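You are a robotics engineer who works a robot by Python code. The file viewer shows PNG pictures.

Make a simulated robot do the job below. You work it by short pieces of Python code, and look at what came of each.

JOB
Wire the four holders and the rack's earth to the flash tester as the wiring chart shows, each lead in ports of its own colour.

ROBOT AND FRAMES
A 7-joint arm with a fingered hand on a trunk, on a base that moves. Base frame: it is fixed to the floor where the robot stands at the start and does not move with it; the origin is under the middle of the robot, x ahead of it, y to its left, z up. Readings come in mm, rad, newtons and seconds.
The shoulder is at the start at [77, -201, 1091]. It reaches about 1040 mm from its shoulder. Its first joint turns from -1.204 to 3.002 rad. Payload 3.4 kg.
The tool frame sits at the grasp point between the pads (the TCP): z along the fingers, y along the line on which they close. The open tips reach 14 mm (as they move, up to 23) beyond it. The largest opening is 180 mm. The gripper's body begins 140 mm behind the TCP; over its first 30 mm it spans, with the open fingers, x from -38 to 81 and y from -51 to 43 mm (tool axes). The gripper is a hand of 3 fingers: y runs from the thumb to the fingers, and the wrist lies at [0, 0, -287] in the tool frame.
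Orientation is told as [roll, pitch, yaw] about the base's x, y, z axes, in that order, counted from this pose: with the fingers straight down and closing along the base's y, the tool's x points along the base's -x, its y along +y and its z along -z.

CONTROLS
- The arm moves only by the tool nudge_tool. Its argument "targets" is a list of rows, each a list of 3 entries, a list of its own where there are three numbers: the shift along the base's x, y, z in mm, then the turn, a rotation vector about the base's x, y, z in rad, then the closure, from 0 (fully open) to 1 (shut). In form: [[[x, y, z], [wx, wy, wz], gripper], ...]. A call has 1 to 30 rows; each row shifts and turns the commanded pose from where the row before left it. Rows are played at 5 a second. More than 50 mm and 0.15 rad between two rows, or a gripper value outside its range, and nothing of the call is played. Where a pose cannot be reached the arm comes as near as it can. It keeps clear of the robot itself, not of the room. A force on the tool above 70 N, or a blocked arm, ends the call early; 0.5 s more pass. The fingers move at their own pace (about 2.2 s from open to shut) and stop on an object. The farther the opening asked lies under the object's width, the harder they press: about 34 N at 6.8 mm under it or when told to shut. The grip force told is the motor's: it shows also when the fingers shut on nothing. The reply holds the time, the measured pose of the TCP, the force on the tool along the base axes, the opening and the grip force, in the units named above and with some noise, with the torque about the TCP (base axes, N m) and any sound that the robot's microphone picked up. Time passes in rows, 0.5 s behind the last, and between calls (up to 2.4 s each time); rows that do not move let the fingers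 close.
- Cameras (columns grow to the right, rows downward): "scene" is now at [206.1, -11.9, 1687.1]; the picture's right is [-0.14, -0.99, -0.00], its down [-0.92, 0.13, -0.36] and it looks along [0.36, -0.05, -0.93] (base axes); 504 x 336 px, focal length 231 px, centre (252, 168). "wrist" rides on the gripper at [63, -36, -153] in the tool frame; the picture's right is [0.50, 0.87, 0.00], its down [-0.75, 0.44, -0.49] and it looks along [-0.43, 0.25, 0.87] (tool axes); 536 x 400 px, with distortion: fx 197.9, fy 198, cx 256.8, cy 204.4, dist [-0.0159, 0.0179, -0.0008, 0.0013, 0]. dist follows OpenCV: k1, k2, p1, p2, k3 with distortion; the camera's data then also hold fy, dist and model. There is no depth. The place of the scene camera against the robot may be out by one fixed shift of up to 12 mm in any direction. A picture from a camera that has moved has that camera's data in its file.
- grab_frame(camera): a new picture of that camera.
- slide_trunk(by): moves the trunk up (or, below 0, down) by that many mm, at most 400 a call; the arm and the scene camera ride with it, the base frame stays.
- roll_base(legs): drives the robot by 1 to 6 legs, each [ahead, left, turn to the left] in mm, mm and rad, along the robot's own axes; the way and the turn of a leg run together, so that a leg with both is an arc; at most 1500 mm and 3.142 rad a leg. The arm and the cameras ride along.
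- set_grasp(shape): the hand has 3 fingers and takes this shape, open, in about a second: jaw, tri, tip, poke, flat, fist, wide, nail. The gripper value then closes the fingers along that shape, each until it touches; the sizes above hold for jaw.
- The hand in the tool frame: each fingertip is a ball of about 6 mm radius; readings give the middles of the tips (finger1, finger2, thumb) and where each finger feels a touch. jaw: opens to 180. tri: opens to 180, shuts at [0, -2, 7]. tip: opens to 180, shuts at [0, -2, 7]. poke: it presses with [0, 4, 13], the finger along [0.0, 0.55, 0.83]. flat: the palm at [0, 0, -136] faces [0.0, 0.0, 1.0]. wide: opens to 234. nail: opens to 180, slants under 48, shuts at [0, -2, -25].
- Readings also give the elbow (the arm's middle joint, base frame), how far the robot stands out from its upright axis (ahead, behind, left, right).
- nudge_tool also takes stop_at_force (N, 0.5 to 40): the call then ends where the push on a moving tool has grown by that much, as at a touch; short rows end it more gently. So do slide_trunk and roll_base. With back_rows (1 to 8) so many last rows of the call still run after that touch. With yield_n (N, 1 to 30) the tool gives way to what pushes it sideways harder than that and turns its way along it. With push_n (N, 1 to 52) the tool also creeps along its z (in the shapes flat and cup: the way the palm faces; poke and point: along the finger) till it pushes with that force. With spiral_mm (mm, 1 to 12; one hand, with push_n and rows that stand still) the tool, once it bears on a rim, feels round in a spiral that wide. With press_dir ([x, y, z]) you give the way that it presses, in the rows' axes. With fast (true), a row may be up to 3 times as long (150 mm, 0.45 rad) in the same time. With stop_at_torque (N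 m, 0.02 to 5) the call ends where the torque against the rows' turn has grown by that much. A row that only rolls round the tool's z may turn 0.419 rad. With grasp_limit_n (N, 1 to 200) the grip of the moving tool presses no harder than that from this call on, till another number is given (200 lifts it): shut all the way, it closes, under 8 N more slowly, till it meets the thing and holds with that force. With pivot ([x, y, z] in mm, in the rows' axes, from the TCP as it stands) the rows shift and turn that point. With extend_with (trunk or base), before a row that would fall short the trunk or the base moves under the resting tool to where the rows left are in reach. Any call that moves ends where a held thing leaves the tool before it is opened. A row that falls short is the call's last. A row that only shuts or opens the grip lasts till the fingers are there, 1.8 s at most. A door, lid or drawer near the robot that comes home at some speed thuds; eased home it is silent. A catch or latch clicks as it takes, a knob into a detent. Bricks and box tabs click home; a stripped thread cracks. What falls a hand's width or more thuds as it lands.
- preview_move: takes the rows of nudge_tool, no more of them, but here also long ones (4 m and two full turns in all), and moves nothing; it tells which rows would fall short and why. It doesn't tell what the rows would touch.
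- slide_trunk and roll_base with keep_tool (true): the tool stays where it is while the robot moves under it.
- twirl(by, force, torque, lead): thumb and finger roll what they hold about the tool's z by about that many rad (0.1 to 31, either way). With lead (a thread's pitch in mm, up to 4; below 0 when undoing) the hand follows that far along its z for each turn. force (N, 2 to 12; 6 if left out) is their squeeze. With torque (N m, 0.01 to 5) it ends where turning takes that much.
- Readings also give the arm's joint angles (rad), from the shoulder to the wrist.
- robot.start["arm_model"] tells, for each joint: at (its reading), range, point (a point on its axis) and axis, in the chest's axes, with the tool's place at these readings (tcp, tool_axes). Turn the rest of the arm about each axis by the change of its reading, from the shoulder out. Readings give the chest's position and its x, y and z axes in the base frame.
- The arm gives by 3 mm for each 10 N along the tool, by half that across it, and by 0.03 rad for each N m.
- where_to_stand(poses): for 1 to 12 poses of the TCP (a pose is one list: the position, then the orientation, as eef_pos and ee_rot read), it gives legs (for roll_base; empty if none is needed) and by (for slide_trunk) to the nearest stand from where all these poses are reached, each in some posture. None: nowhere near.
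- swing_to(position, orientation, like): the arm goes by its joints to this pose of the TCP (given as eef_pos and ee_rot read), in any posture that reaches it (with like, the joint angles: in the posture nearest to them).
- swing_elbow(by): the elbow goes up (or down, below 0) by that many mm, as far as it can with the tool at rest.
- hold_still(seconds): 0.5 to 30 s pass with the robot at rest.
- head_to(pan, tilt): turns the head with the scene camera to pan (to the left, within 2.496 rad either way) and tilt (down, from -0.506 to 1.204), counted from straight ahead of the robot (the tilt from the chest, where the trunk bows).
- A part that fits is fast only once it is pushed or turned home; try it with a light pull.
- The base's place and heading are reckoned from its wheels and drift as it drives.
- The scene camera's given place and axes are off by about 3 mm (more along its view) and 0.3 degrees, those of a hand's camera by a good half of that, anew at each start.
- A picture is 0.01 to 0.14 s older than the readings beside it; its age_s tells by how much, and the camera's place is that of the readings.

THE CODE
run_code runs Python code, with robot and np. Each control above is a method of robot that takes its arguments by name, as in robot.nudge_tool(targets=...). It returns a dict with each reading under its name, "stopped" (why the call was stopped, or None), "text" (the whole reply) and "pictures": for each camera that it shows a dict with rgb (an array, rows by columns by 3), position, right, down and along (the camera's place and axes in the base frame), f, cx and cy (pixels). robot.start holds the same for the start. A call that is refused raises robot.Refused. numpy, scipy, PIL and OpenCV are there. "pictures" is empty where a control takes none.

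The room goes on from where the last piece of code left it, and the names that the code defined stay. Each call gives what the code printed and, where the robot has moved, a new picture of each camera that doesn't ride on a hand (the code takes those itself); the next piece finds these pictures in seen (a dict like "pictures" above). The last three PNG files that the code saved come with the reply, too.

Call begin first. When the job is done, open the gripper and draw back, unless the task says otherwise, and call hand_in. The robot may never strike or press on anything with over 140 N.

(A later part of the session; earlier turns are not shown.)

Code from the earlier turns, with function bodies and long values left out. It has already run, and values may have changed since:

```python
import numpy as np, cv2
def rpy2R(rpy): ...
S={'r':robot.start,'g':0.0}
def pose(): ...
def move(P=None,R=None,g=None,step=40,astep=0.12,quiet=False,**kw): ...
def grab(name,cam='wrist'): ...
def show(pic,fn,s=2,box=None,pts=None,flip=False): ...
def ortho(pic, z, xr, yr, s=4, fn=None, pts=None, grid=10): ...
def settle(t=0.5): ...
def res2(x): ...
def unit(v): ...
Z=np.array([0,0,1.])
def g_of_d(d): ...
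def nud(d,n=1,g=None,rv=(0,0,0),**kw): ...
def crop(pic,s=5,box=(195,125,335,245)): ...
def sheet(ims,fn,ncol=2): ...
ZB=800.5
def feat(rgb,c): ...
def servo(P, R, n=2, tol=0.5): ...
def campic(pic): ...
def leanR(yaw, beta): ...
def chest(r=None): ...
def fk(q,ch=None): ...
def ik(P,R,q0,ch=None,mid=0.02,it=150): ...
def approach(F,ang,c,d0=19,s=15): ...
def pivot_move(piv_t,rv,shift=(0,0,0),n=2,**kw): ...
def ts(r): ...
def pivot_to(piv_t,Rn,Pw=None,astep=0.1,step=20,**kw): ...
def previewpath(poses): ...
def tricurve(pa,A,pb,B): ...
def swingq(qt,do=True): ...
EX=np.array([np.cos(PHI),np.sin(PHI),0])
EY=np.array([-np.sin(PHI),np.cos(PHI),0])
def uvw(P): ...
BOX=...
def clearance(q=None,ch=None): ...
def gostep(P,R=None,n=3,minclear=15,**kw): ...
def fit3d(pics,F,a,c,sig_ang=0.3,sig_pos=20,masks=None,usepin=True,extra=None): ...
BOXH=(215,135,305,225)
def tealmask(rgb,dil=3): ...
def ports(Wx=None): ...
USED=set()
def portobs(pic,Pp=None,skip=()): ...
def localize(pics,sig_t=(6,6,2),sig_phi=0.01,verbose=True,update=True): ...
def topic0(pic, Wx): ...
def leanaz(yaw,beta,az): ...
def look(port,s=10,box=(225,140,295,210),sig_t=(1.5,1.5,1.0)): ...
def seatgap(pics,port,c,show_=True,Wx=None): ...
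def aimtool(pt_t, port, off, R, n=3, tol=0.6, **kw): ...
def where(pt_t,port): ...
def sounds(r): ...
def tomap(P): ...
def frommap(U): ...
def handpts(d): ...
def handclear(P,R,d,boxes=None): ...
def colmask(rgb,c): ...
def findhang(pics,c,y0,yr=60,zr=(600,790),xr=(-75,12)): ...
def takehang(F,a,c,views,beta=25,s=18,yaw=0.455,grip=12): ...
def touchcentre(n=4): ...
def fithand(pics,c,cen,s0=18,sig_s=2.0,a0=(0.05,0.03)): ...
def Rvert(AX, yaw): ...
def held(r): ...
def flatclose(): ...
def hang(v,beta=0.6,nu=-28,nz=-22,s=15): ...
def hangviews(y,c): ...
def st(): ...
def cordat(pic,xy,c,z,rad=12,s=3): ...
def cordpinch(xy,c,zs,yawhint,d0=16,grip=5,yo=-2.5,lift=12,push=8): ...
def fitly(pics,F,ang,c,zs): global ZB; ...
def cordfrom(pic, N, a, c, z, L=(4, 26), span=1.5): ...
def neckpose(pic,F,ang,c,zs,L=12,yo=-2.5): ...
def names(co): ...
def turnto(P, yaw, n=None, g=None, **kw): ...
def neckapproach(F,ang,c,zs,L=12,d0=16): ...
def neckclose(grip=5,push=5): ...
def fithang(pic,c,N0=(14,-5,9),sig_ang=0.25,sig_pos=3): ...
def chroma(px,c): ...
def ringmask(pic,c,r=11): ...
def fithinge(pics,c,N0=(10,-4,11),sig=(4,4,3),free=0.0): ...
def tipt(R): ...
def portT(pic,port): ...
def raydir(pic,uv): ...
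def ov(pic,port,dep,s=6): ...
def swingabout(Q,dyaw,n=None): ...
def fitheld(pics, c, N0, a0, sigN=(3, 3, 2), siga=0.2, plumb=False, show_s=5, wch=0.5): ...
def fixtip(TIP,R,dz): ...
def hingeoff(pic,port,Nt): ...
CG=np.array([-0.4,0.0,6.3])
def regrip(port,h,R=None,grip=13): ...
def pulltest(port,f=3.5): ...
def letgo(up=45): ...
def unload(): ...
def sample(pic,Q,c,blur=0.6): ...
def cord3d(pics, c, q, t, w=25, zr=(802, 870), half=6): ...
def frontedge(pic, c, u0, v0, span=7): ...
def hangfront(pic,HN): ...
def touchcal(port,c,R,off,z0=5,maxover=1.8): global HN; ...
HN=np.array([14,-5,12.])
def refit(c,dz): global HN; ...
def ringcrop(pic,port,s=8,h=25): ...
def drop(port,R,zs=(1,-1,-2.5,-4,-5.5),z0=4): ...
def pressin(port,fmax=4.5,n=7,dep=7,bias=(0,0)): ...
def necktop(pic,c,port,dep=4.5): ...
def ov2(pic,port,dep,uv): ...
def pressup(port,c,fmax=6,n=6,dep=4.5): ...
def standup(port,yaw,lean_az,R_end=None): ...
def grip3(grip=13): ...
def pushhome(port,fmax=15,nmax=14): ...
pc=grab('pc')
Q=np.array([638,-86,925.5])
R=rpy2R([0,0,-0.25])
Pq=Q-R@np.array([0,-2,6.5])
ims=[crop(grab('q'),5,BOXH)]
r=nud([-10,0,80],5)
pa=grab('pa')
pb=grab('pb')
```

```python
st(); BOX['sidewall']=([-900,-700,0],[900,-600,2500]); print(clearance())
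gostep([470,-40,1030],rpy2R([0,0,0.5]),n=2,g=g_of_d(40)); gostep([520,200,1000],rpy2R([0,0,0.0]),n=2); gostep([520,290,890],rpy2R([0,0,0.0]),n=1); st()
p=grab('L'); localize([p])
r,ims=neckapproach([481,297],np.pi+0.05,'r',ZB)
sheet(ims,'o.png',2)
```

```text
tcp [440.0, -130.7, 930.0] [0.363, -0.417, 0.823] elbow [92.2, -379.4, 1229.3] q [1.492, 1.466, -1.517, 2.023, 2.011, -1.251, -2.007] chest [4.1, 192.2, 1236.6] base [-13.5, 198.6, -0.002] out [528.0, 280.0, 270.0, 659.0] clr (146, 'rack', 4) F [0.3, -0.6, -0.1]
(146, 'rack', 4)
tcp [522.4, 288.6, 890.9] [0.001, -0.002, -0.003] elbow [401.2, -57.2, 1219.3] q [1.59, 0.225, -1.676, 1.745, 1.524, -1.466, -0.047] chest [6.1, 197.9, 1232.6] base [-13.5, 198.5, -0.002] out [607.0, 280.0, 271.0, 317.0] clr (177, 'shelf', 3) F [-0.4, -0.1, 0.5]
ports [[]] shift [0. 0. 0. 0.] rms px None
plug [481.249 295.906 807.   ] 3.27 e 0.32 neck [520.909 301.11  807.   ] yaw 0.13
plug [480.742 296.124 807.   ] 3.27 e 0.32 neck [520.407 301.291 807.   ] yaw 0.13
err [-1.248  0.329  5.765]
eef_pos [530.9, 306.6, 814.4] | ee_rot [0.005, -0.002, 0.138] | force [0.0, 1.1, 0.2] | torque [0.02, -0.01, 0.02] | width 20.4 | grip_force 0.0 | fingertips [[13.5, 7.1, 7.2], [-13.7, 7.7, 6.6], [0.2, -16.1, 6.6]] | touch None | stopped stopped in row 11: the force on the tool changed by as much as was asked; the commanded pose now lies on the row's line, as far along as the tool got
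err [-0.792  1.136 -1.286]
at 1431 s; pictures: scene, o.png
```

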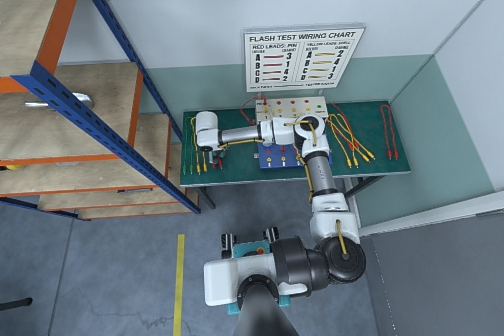

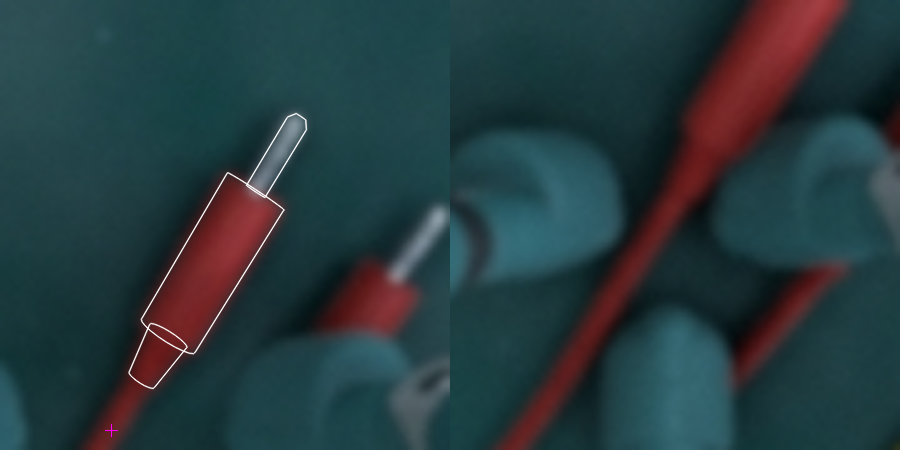

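```python
def hanging(c):
    pic=grab('q'); f=chroma(pic['rgb'][145:172,245:280],c); return int((f>45).sum()),pic
r,ims=neckclose()
r=nud([0,0,75],8); r=settle(0.5); ts(r); n_,pic=hanging('r'); print(n_); ims.append(crop(pic,5,BOXH))
if n_>80:
    Rl=leanaz(1.05,0.35,-np.pi/2)
    gostep([545,200,940],rpy2R([0,0,0.6]),n=1,step=12); gostep([500,85,940],Rl,n=2,step=12); settle(1.0); ims.append(crop(grab('q'),5,BOXH)); st()
sheet(ims,'o.png',4); show(grab('q'),'a.png',2,flip=True)
```

```text
F [0.1, 0.0, 7.0] w 19.5 gf 0.1 tips [[14, 7, 7], [-14, 8, 7], [0, -16, 7]] touch [[14.0, 5.8, 14.9], None, [0.9, -17.0, 14.0]] 
F [-0.4, -3.8, 8.5] w 0.0 gf 0.4 tips [[6, 5, 9], [-5, 4, 9], [0, -9, 9]] touch [[6.4, 1.2, 15.0], [-4.7, 3.5, 15.1], [0.4, -10.9, 15.4]] 
F [0.1, 0.2, -0.4] w 0.0 gf 4.7 tips [[4, 4, 9], [-2, 3, 8], [0, -8, 9]] touch None 
F [0.5, 0.1, 0.0] w 0.0 gf 5.0 tips [[4, 4, 9], [-2, 3, 8], [0, -8, 9]] touch None 
316
tcp [499.1, 87.0, 941.1] [0.175, -0.306, 1.03] elbow [268.5, -298.4, 1214.7] q [1.552, 0.953, -1.518, 2.136, 1.669, -1.271, -1.464] chest [5.1, 193.9, 1228.8] base [-13.5, 198.6, -0.002] out [570.0, 280.0, 270.0, 571.0] clr (147, 'rack', 4) F [0.3, 0.0, 0.5]
at 1445 s; pictures: scene, o.png, a.png
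```

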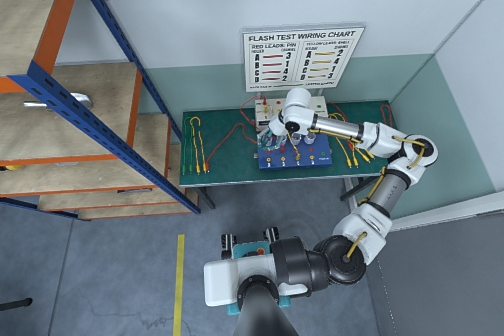

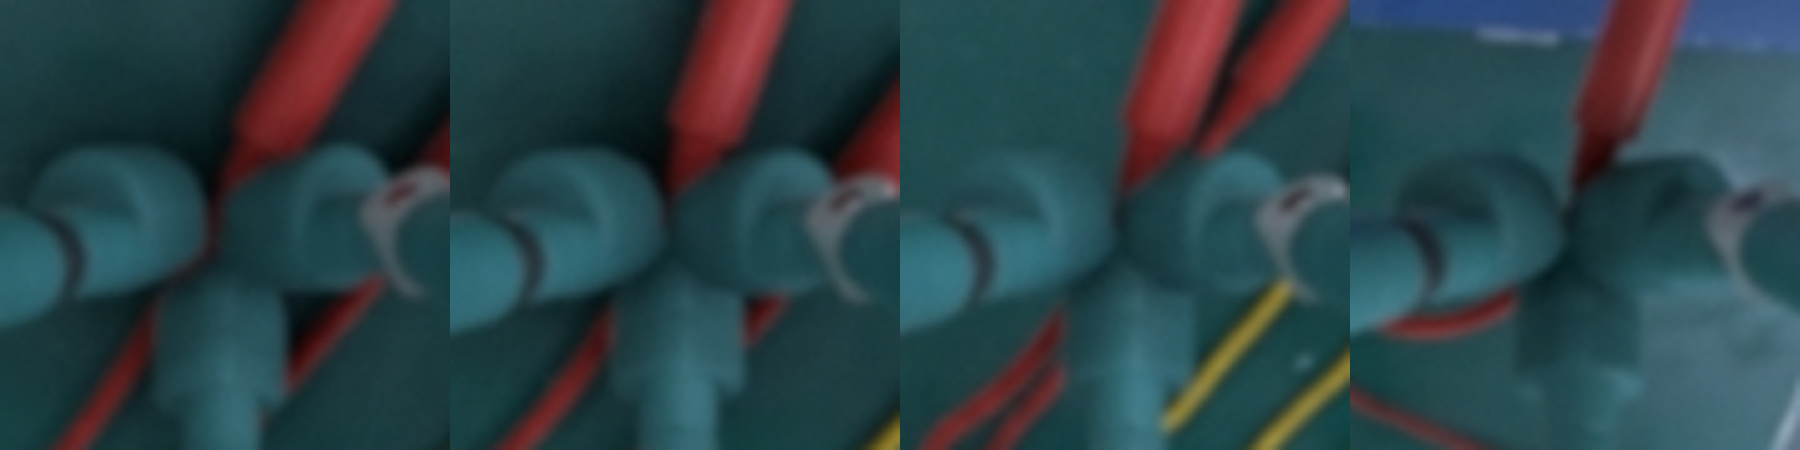

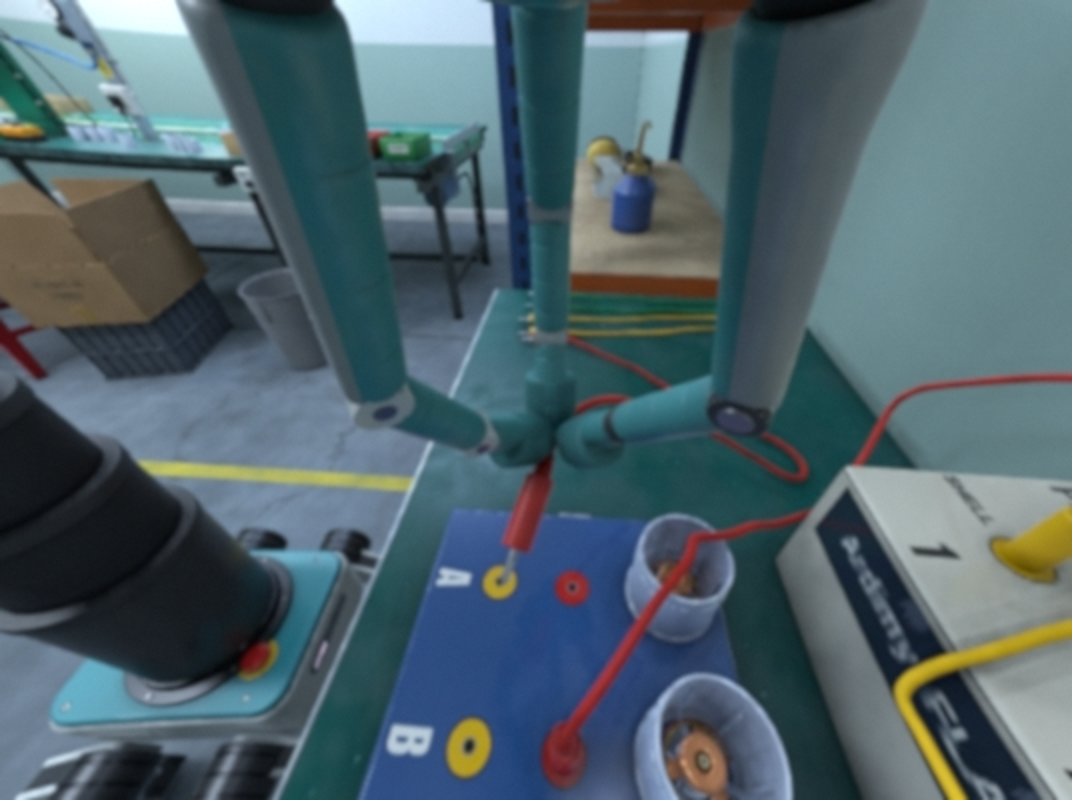

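```python
R=rpy2R([0,0,0.5])
gostep([520,200,930],R,n=2,step=15); gostep([520,215,835],R,n=1,step=12); pic=grab('q'); ims=[crop(pic,3,(190,90,340,240))]
r=nud([0,0,-22],14,stop_at_force=2); print(r['force'],pose()[0])
P,R=pose(); at=unit([0.97,-0.25,0]); Fq=P+R@(np.array([7,-3,10])+40*at); ang=np.arctan2(*(R@at)[[1,0]])
nud([0,0,1],2,g=g_of_d(17)); nud([0,0,45],3); nud([0,0,0],1,g=g_of_d(30))
r,im2=neckapproach(Fq,ang,'r',ZB,L=15); sheet(ims+im2,'o.png',3)
```

```text
[-0.3, -0.1, -0.1] [522.6 214.1 816.6]
plug [479.374 185.347 807.   ] -2.45 e 0.34 neck [510.294 210.722 807.   ] yaw 0.54
plug [477.857 184.849 807.   ] -2.46 e 0.35 neck [508.827 210.164 807.   ] yaw 0.54
err [-0.616  1.726  5.857]
eef_pos [519.1, 219.4, 814.8] | ee_rot [0.001, 0.006, 0.542] | force [0.8, -0.2, 0.7] | torque [0.03, 0.0, 0.01] | width 20.7 | grip_force 0.1 | fingertips [[14.2, 7.8, 6.9], [-14.1, 8.3, 7.2], [-0.2, -16.0, 7.4]] | touch [[13.8, 10.1, 14.3], None, None] | stopped stopped in row 10: the force on the tool changed by as much as was asked; the commanded pose now lies on the row's line, as far along as the tool got
err [-2.017 -0.001 -0.317]
at 1464 s; pictures: scene, o.png
```

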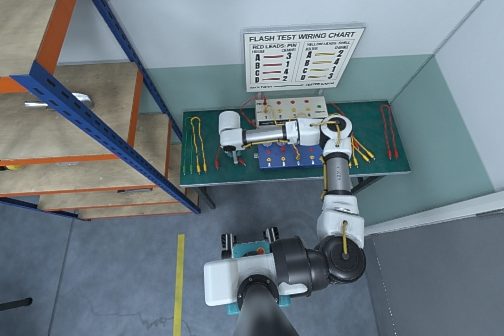

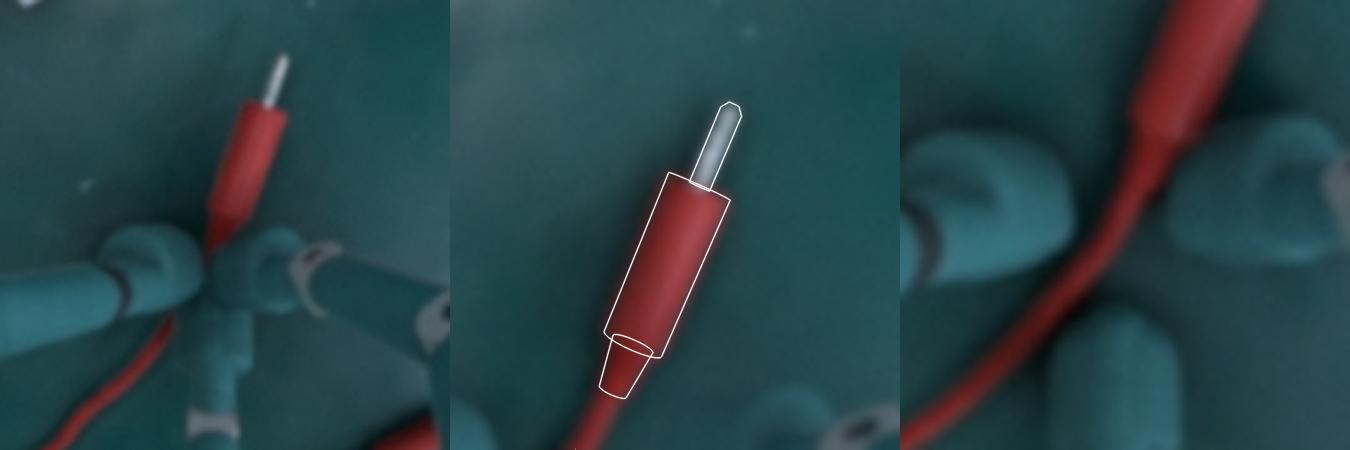

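```python
def hanging(c):
    pic=grab('q'); px=pic['rgb'].astype(float); f=chroma(px,c) if c!='g' else (px[...,1]-px[...,2])*1.6
    return int((f[148:172,245:280]>45).sum()),int((f[115:143,245:290]>45).sum()),pic
def pinchlift(c,h=75):
    r,ims=neckclose(); r=nud([0,0,h],8); r=settle(0.8); ts(r); n1,n2,pic=hanging(c); print('near',n1,'far',n2); ims.append(crop(pic,5,(215,125,305,215)))
    return r,ims,(n1>80 and n2<30)
r,ims,ok=pinchlift('r'); sheet(ims,'o.png',3)
```

```text
F [-0.3, -0.6, 5.5] w 20.2 gf 0.0 tips [[14, 8, 7], [-14, 8, 7], [0, -16, 7]] touch [[13.9, 7.9, 15.3], [-13.7, 6.5, 15.0], None] 
F [-0.4, 0.3, 4.9] w 0.0 gf 5.4 tips [[8, 4, 8], [-6, 4, 8], [0, -6, 8]] touch [[8.1, 3.9, 16.3], [-7.3, 1.7, 15.1], [-1.4, -6.2, 14.2]] 
F [-0.2, -0.3, -0.9] w 0.0 gf 5.3 tips [[7, 5, 8], [-4, 4, 8], [0, -5, 8]] touch None 
F [0.6, -0.5, -0.2] w 0.0 gf 5.6 tips [[7, 5, 8], [-4, 4, 8], [0, -5, 8]] touch None 
near 128 far 0
at 1473 s; pictures: scene, o.png
```

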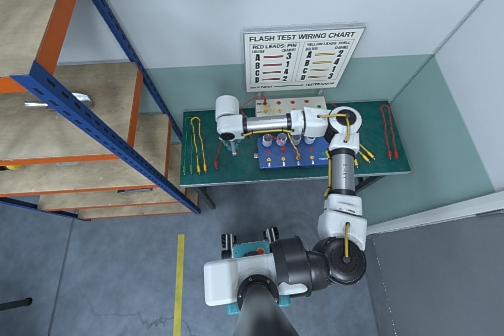

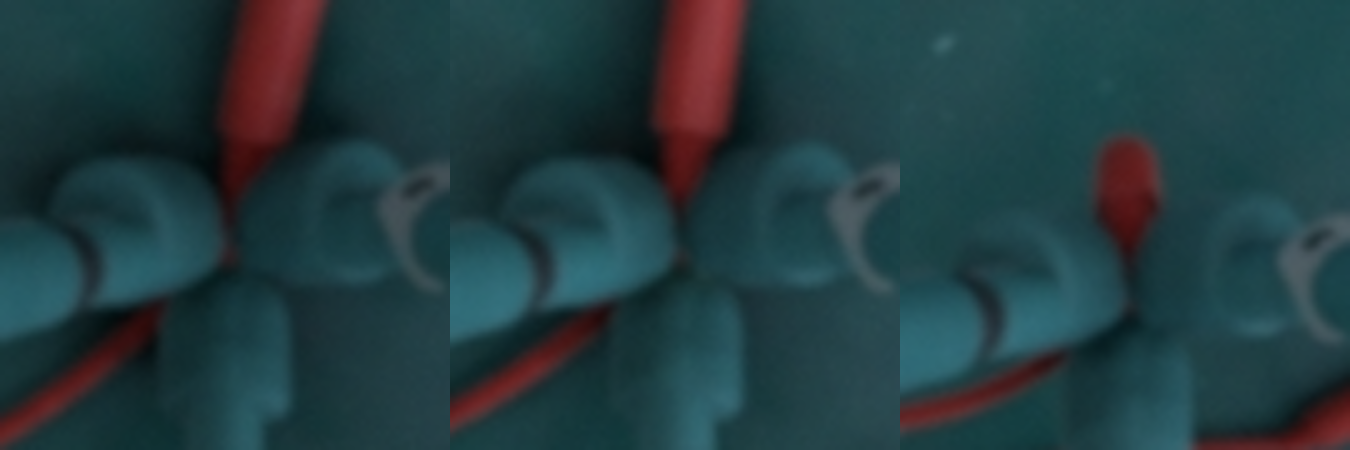

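```python
def contactdepth(log):
    z=log[:,0]; dv=log[:,2]; base=np.median(dv[:3]); dv=dv-base
    if dv[-1]>0.6:
        m=dv>0.35; return float(np.mean(z[m]+dv[m]/0.6))
    return float(z[-2])
def calib(port,c,R,off,N0=(12,-4,8.5)):
    global HN
    HN=np.array(N0,float); log,ims=touchcal(port,c,R,off,z0=3)
    zc=contactdepth(log); print('contact at',round(zc,2)); nud([0,0,zc-log[-1,0]+7],3); ims+=refit(c,-zc-0.3); return ims
Rl=leanaz(1.05,0.35,-np.pi/2)
gostep([520,170,940],rpy2R([0,0,0.8]),n=1,step=12); gostep([490,85,925],Rl,n=2,step=12); settle(1.0); localize([grab('q')])
ims=calib('Ar','r',Rl,-EX*20+EY*12)
r,d,pic,im2=drop('Ar',Rl); sheet(ims,'a.png',3); sheet(im2,'o.png',3)
```

```text
ports [['Ay', 'Ar', 'By']] shift [ 0.062 -1.602 -0.311 -0.001] rms px 0.04
hinge [12.3 -4.9  8.5] 0.48
model 259.9 139.7 seen [260.  139.9]
[ 2.38 -0.03 -0.1  -0.2 ]
[ 1.12  0.05 -0.    0.1 ]
[-0.88  0.13  0.6  -0.7 ]
[-1.84  0.3   0.8   0.6 ]
[-2.57  0.4   1.1   0.5 ]
contact at -0.37
hinge [12.3 -4.9  8.4] -> [12.  -5.   8.4] 0.48
[-0.13 -0.01  3.94]
[-0.12 -0.69  0.59] [0.5, 0.7, 0.6]
[-0.5   0.52 -1.63] [-0.3, -0.5, 0.1]
[-0.18  0.43 -1.8 ] [-0.4, 0.4, -0.9]
[ 0.93 -0.74 -3.54] [-0.7, -0.8, 0.0]
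[ 0.43 -0.32 -5.36] [0.0, 0.7, 0.2]
at 1502 s; pictures: scene, a.png, o.png
```

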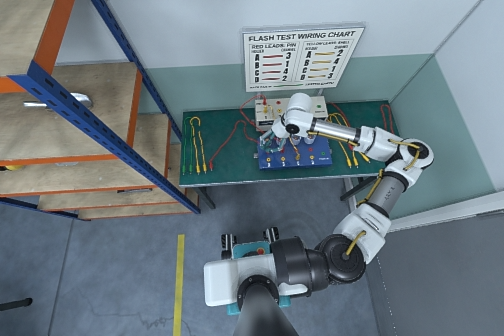

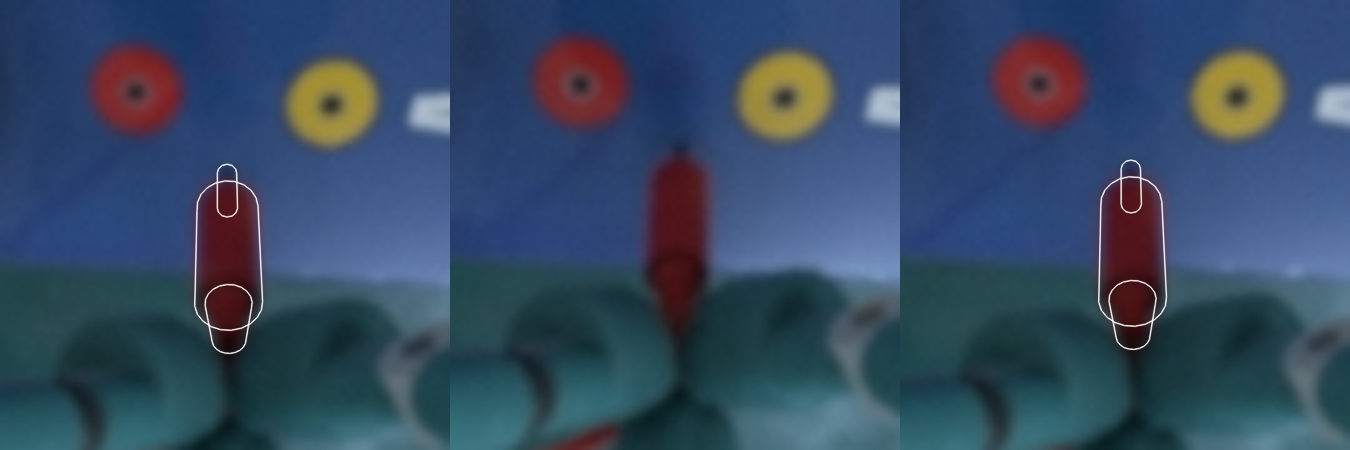

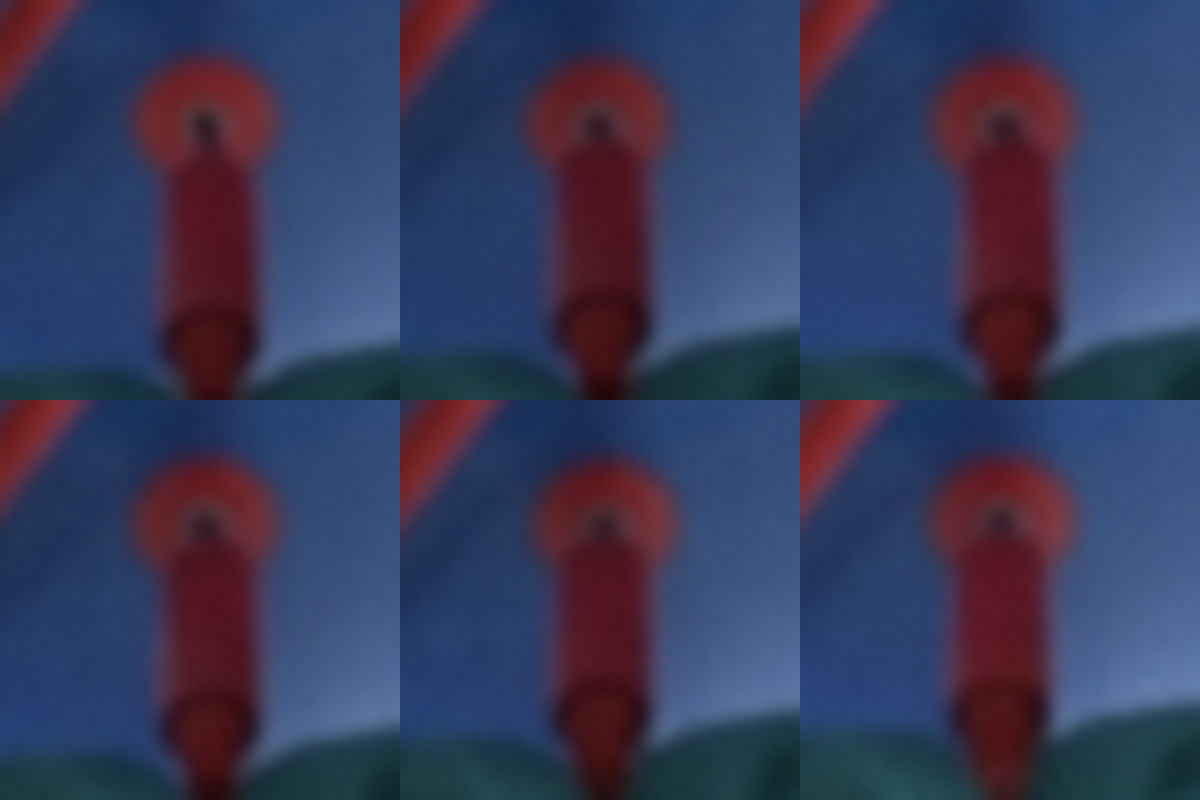

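```python
r,d,pic,ims=pressin('Ar',n=3,dep=4,fmax=3)
r,pic,im2=pressup('Ar','r',n=6,dep=4.5,fmax=6); sheet(ims+im2,'o.png',4)
```

```text
[ 0.2  0.2 -8.7] [0.5, 0.5, 0.7] None
[ -1.5  -0.2 -11.6] [-0.7, -0.1, 0.9] None
[  1.    1.9 -14.9] [-0.1, -1.4, 2.2] None
0 off [1.2 3.1] h 51.4 [-0.1, -1.4, 2.2] None
1 off [ 1.1 -0.7] h 51.6 [0.1, 0.6, 1.2] None
2 off [-0.2  0.7] h 50.0 [0.6, -0.7, 2.2] [[8.2, 0.2, 8.2], None, None]
3 off [0.1 0.2] h 49.3 [-0.5, 0.2, 3.4] [[8.3, -0.2, 8.1], None, [2.3, -3.5, 8.2]]
4 off [-0.7 -3.8] h 46.4 [-0.6, 0.0, 3.1] [[8.3, 0.1, 7.9], None, [3.0, -3.3, 7.8]]
5 off [ 0.2 -0.2] h 46.0 [0.1, -0.3, 3.4] [[8.6, 0.8, 7.8], None, [2.8, -3.2, 8.8]]
6 off [ 0.6 -0.4] h 45.1 [0.1, 1.5, 4.8] [[8.7, 0.3, 7.1], None, [3.1, -4.2, 8.2]]
at 1516 s; pictures: scene, o.png
```

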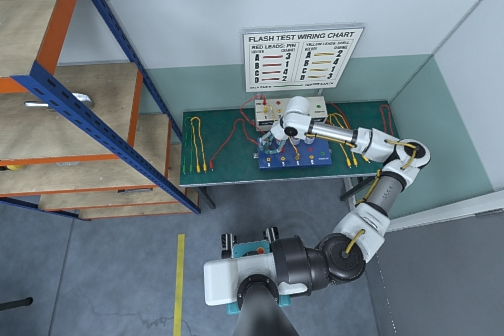

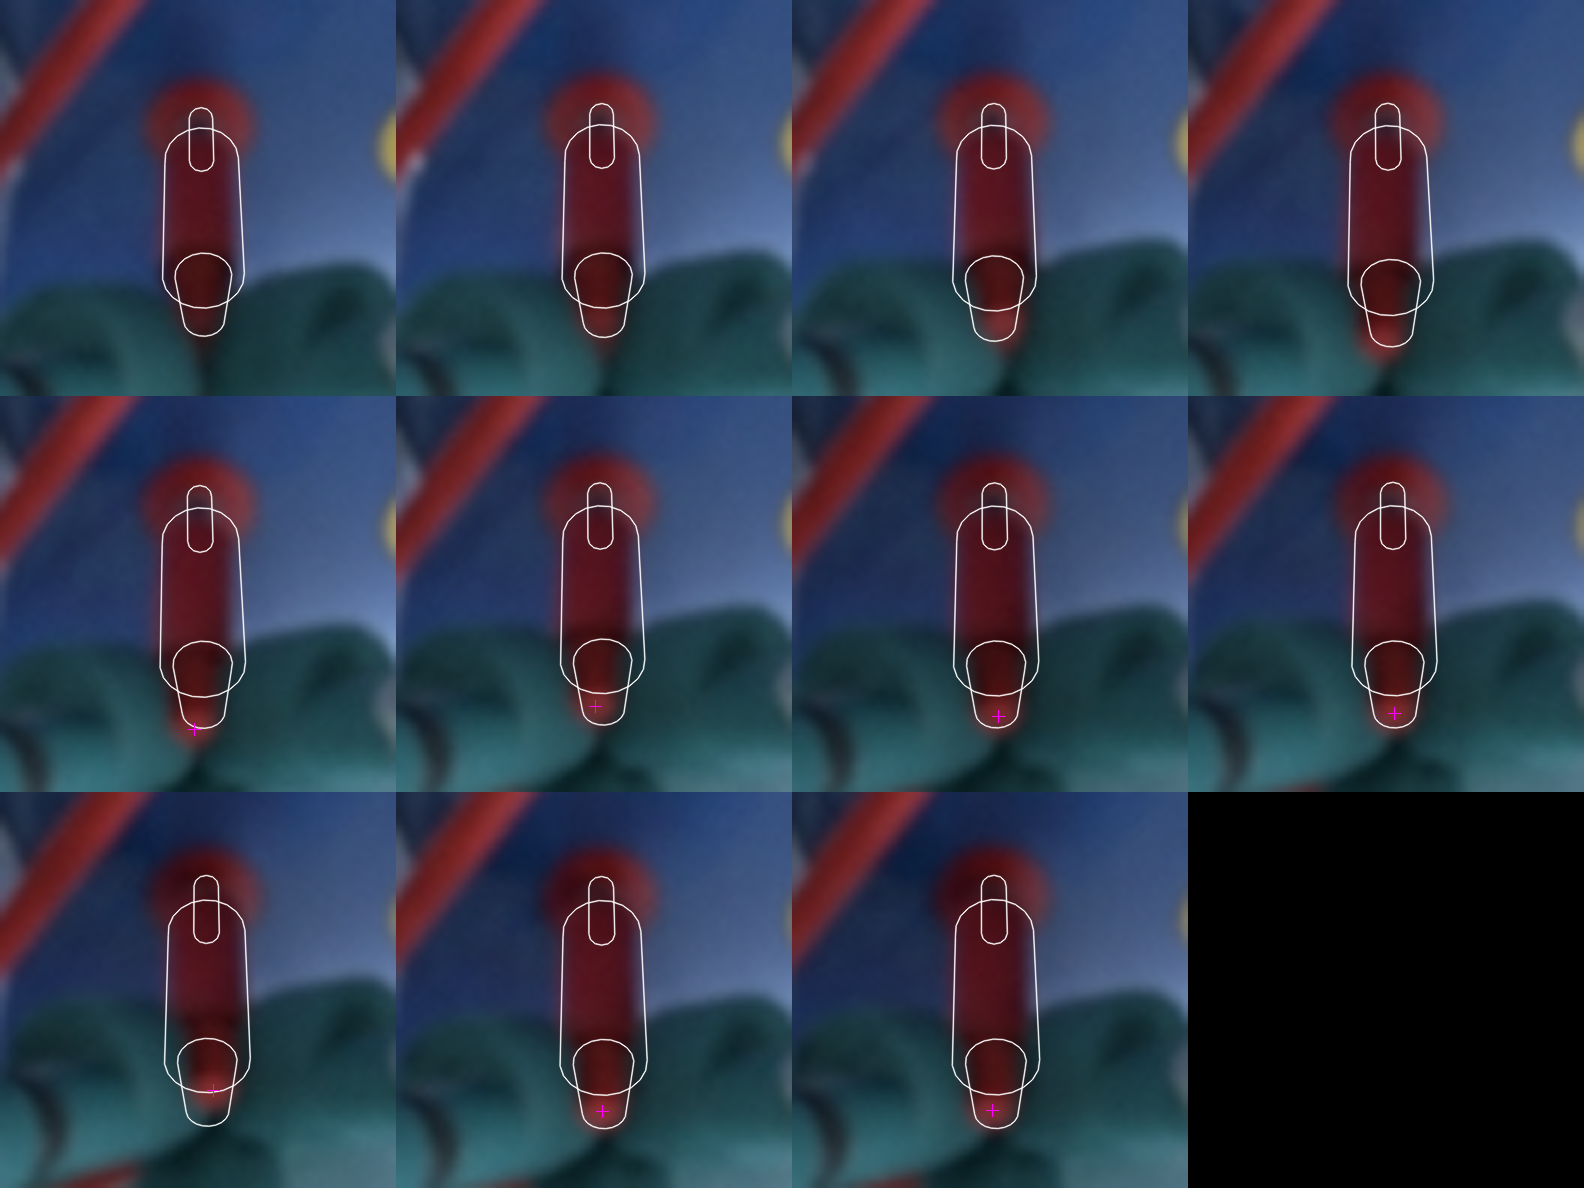

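```python
r,pic,ims=pressup('Ar','r',n=3,dep=6.5,fmax=5.5)
pic,im2=standup('Ar',1.05,None); sheet(ims+im2,'o.png',3); show(pic,'a.png',2,flip=True); print(handclear(*pose(),20))
```

```text
0 off [0.5 1.8] h 45.1 [0.1, 1.5, 4.8] [[8.7, 0.3, 7.1], None, [3.1, -4.2, 8.2]]
1 off [-0.9  1.1] h 43.6 [0.0, 0.9, 4.6] [[8.3, 1.5, 7.1], None, [3.4, -3.1, 7.7]]
2 off [-0.3 -0. ] h 41.7 [-0.2, 0.1, 7.1] [[8.9, 1.8, 5.5], None, [3.5, -3.4, 5.5]]
[-3.9, -0.1, 0.8] stopped in row 5: the force on the tool changed by as much as was asked; the commanded pose now lies on the row's line, as far along as the tool got
(0.2, 'rack')
at 1526 s; pictures: scene, o.png, a.png
```

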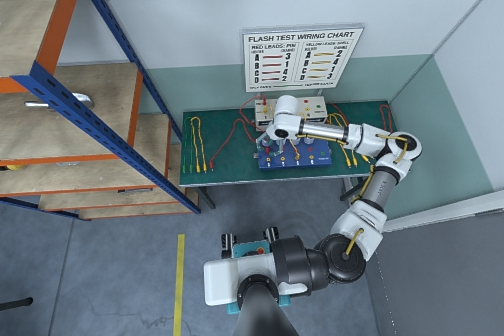

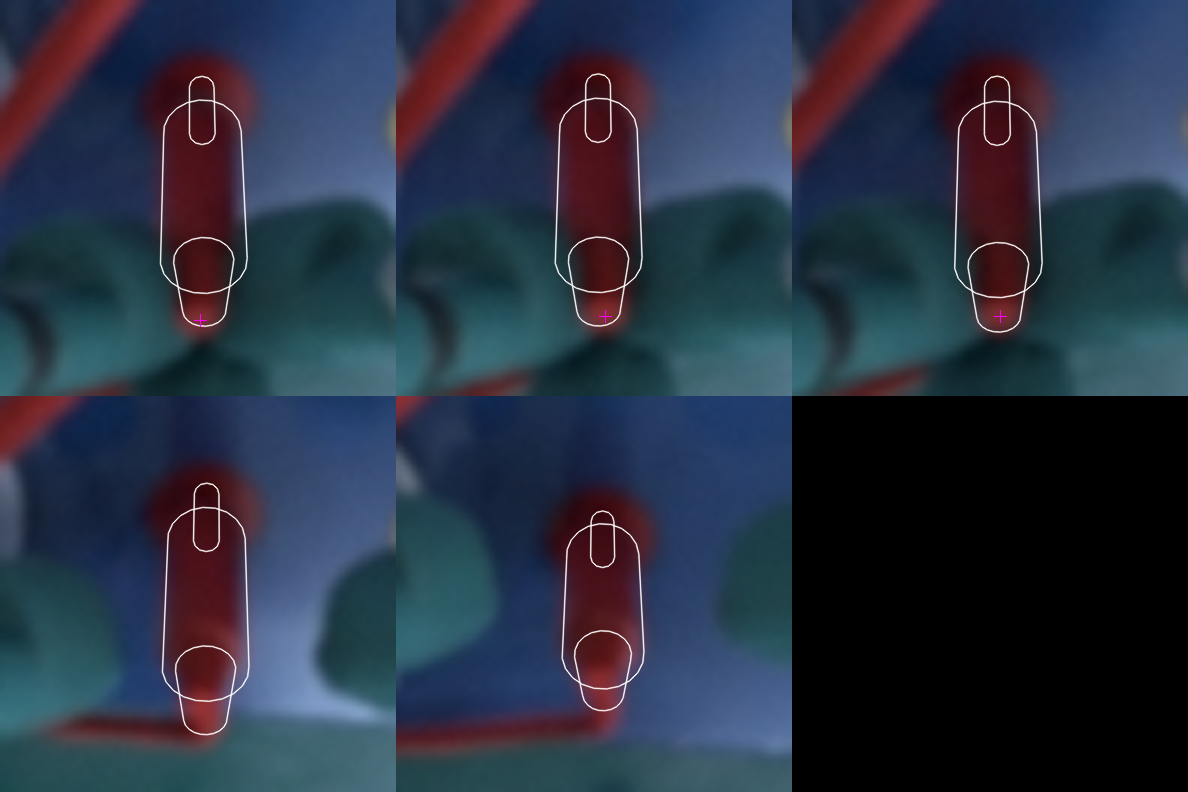

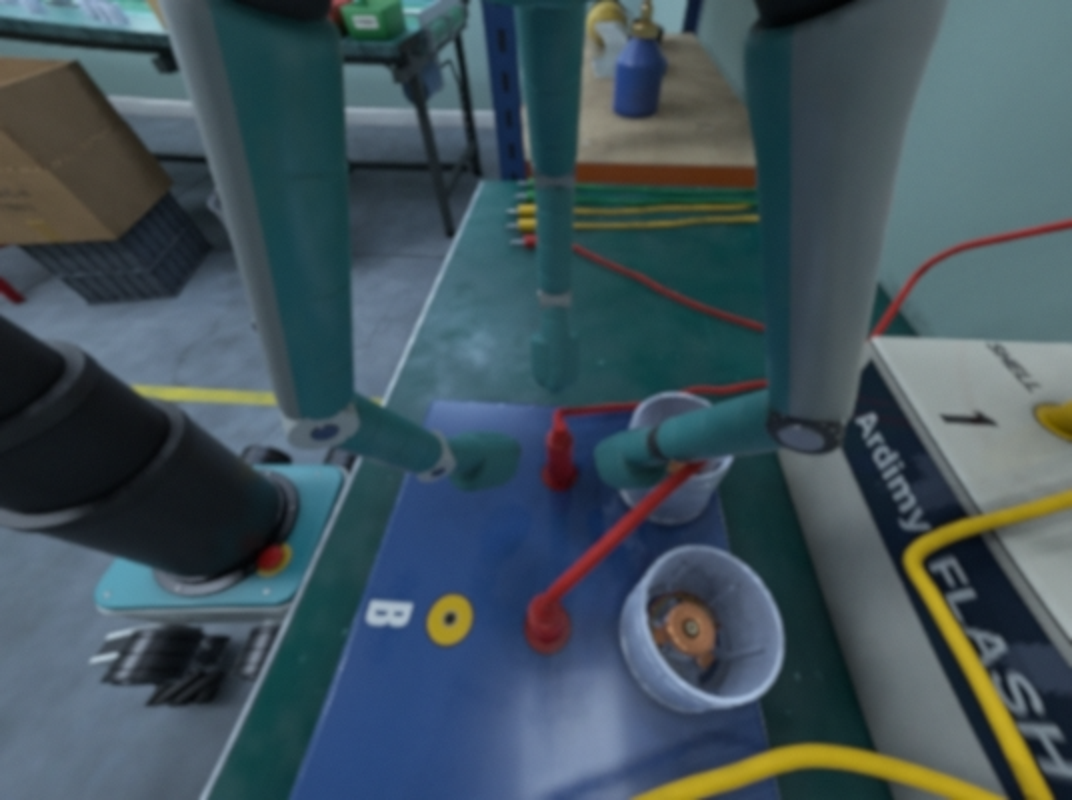

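```python
r=nud([-4,0,2],2,g=g_of_d(19)); T=portT(grab('q'),'Ar')
Ru=leanaz(0.455,0.04,np.pi); print(handclear(T+Z*18-Ru@CG,Ru,13),handclear(T+Z*27-Ru@CG,Ru,18))
r=pivot_to(CG,Ru,T+Z*48,astep=0.06,step=3,stop_at_force=3); print(r['force'],r['stopped']); ims=[crop(grab('q'),5,(220,140,300,220))]
def finish(port,R,h=27,ims=None):
    ims=[] if ims is None else ims
    nud([0,0,0],2,g=g_of_d(17)); d,pic=aimtool(CG,port,Z*39,R,n=2); d,pic=aimtool(CG,port,Z*h,R,n=3); ims.append(crop(pic,5,(220,140,300,220))); print(d.round(1),S['r']['force'])
    if np.linalg.norm(d)>2.5 or np.linalg.norm(S['r']['force'])>3: return False,ims
    r,ok,im=grip3(); ims.append(im)
    if not ok: return False,ims
    r,d0,d,pic=pushhome(port); ims.append(crop(pic,5,(220,140,300,220))); return True,ims
if not r['stopped']: ok,ims=finish('Ar',Ru,ims=ims)
sheet(ims,'o.png',4)
```

```text
(7.8, 'rackbody') (10.0, 'rack')
[0.5, 0.8, 0.4] None
[ 0.4  0.3 -1.4] [-0.1, -0.2, 0.9]
F [0.1, -0.9, 1.3] w 6.3 gf 8.9 tips [[8, 5, 6], [-9, 4, 7], [-1, -9, 6]] touch [[4.6, 3.1, 7.1], [-5.1, 2.6, 7.0], [-0.6, -4.3, 6.8]]
at 1537 s; pictures: scene, o.png
```

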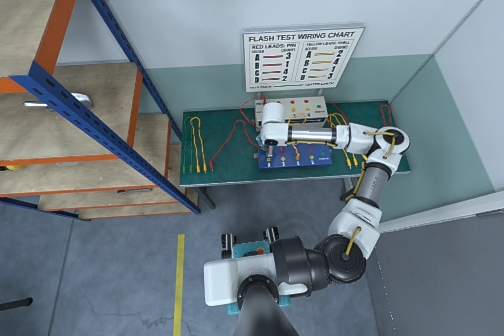

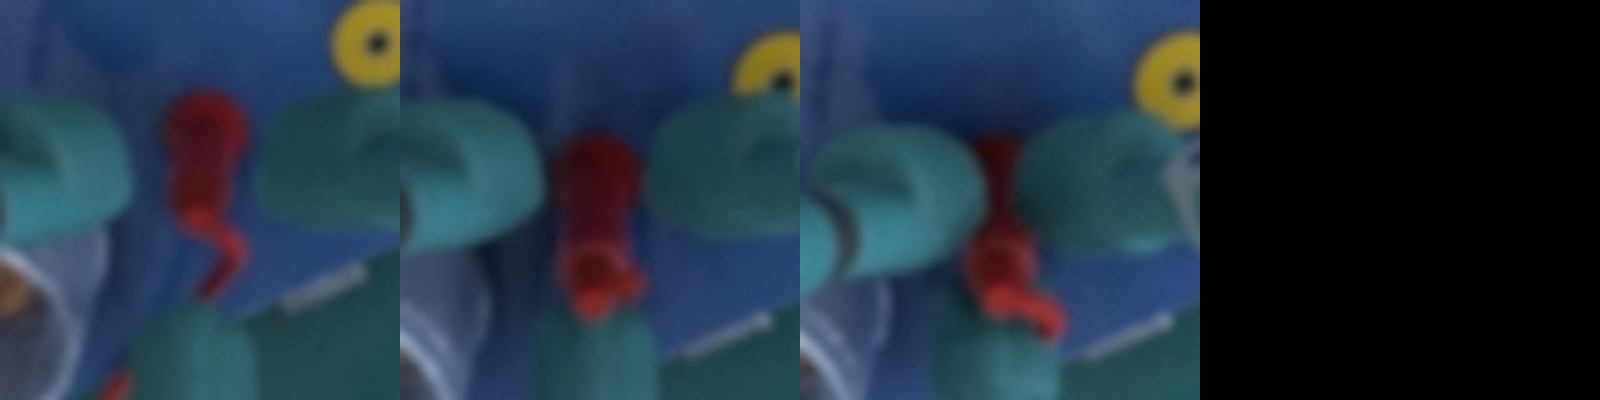

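```python
def grip3(grip=13):
    nud([0,0,0],2,g=g_of_d(15)); r=nud([0,0,0],3,g=1.0,grasp_limit_n=5); r=nud([0,0,0],3,g=1.0,grasp_limit_n=grip); ts(r)
    t=r.get('touch'); ok=bool(t) and all(x is not None for x in t) and 4<np.mean([np.hypot(*x[:2]) for x in t])<8; return r,ok,crop(grab('q'),5,(220,140,300,220))
r=nud([0,0,0],3,g=1.0,grasp_limit_n=13); ts(r)
r,d0,d,pic=pushhome('Ar'); sheet([crop(pic,5,(220,140,300,220))],'o.png',1)
```

```text
F [0.0, 0.2, -1.3] w 6.3 gf 9.0 tips [[8, 5, 6], [-9, 4, 7], [-1, -9, 6]] touch [[5.4, 5.0, 7.5], [-5.8, 2.6, 7.4], [0.1, -4.6, 7.7]] 
start [ 0.8  0.5 24.8] [0.1, -0.7, -0.3]
0 [ 1.   0.4 23.9] [-0.5, -0.5, 3.9] 6.9 
1 [ 1.   0.6 23.2] [0.5, -1.4, 7.8] 7.0 
2 [ 0.9  0.  22.9] [-0.3, -1.4, 10.5] 6.9 
3 [ 1.4 -0.2 21.5] [-0.6, -0.6, 11.7] 7.0 
4 [ 1.5 -0.6 18.2] [-0.1, 0.2, 8.9] 7.0 ['heard: snap']
5 [ 1.4 -0.9 17.8] [-1.5, -1.1, 11.7] 6.9 
6 [ 1.6 -0.9 17.5] [-1.5, -0.9, 14.6] 7.2 
7 [ 1.3 -0.8 17.1] [-1.1, -1.5, 19.1] 7.5
at 1551 s; pictures: scene, o.png
```

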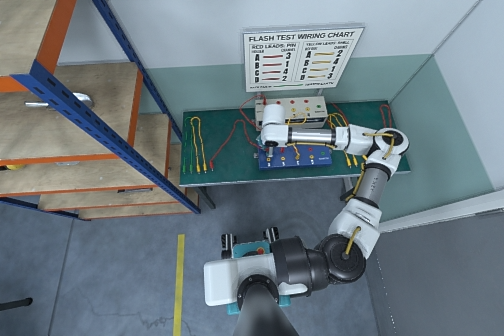

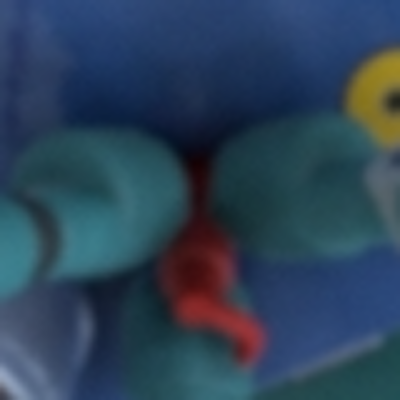

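```python
def release(port,back=(-10,0)):
    USED.add(port); unload(); nud([0,0,0],3,g=g_of_d(17)); r=nud([0,0,28],5,stop_at_force=2.5); print(r['force'],r['stopped'] or '')
    if r['stopped']: return r
    r=nud([*back,50],5,g=g_of_d(22),stop_at_force=2.5); print(r['force'],r['stopped'] or ''); return r
r=release('Ar'); ims=[crop(grab('q'),4,(200,110,320,230))]
if not r['stopped']:
    gostep([500,150,990],rpy2R([0,0,0.0]),n=1,g=g_of_d(45)); gostep([530,280,920],rpy2R([0,0,-0.3]),n=1)
    p=grab('L'); ortho(p,ZB+5,(400,780),(80,460),2.5,'a.png',grid=20); show(p,'b.png',2,flip=True)
sheet(ims,'o.png',1)
```

```text
[-0.7, 1.0, 0.3] 
[-0.6, -1.0, 0.5]
at 1562 s; pictures: scene, a.png, b.png, o.png
```

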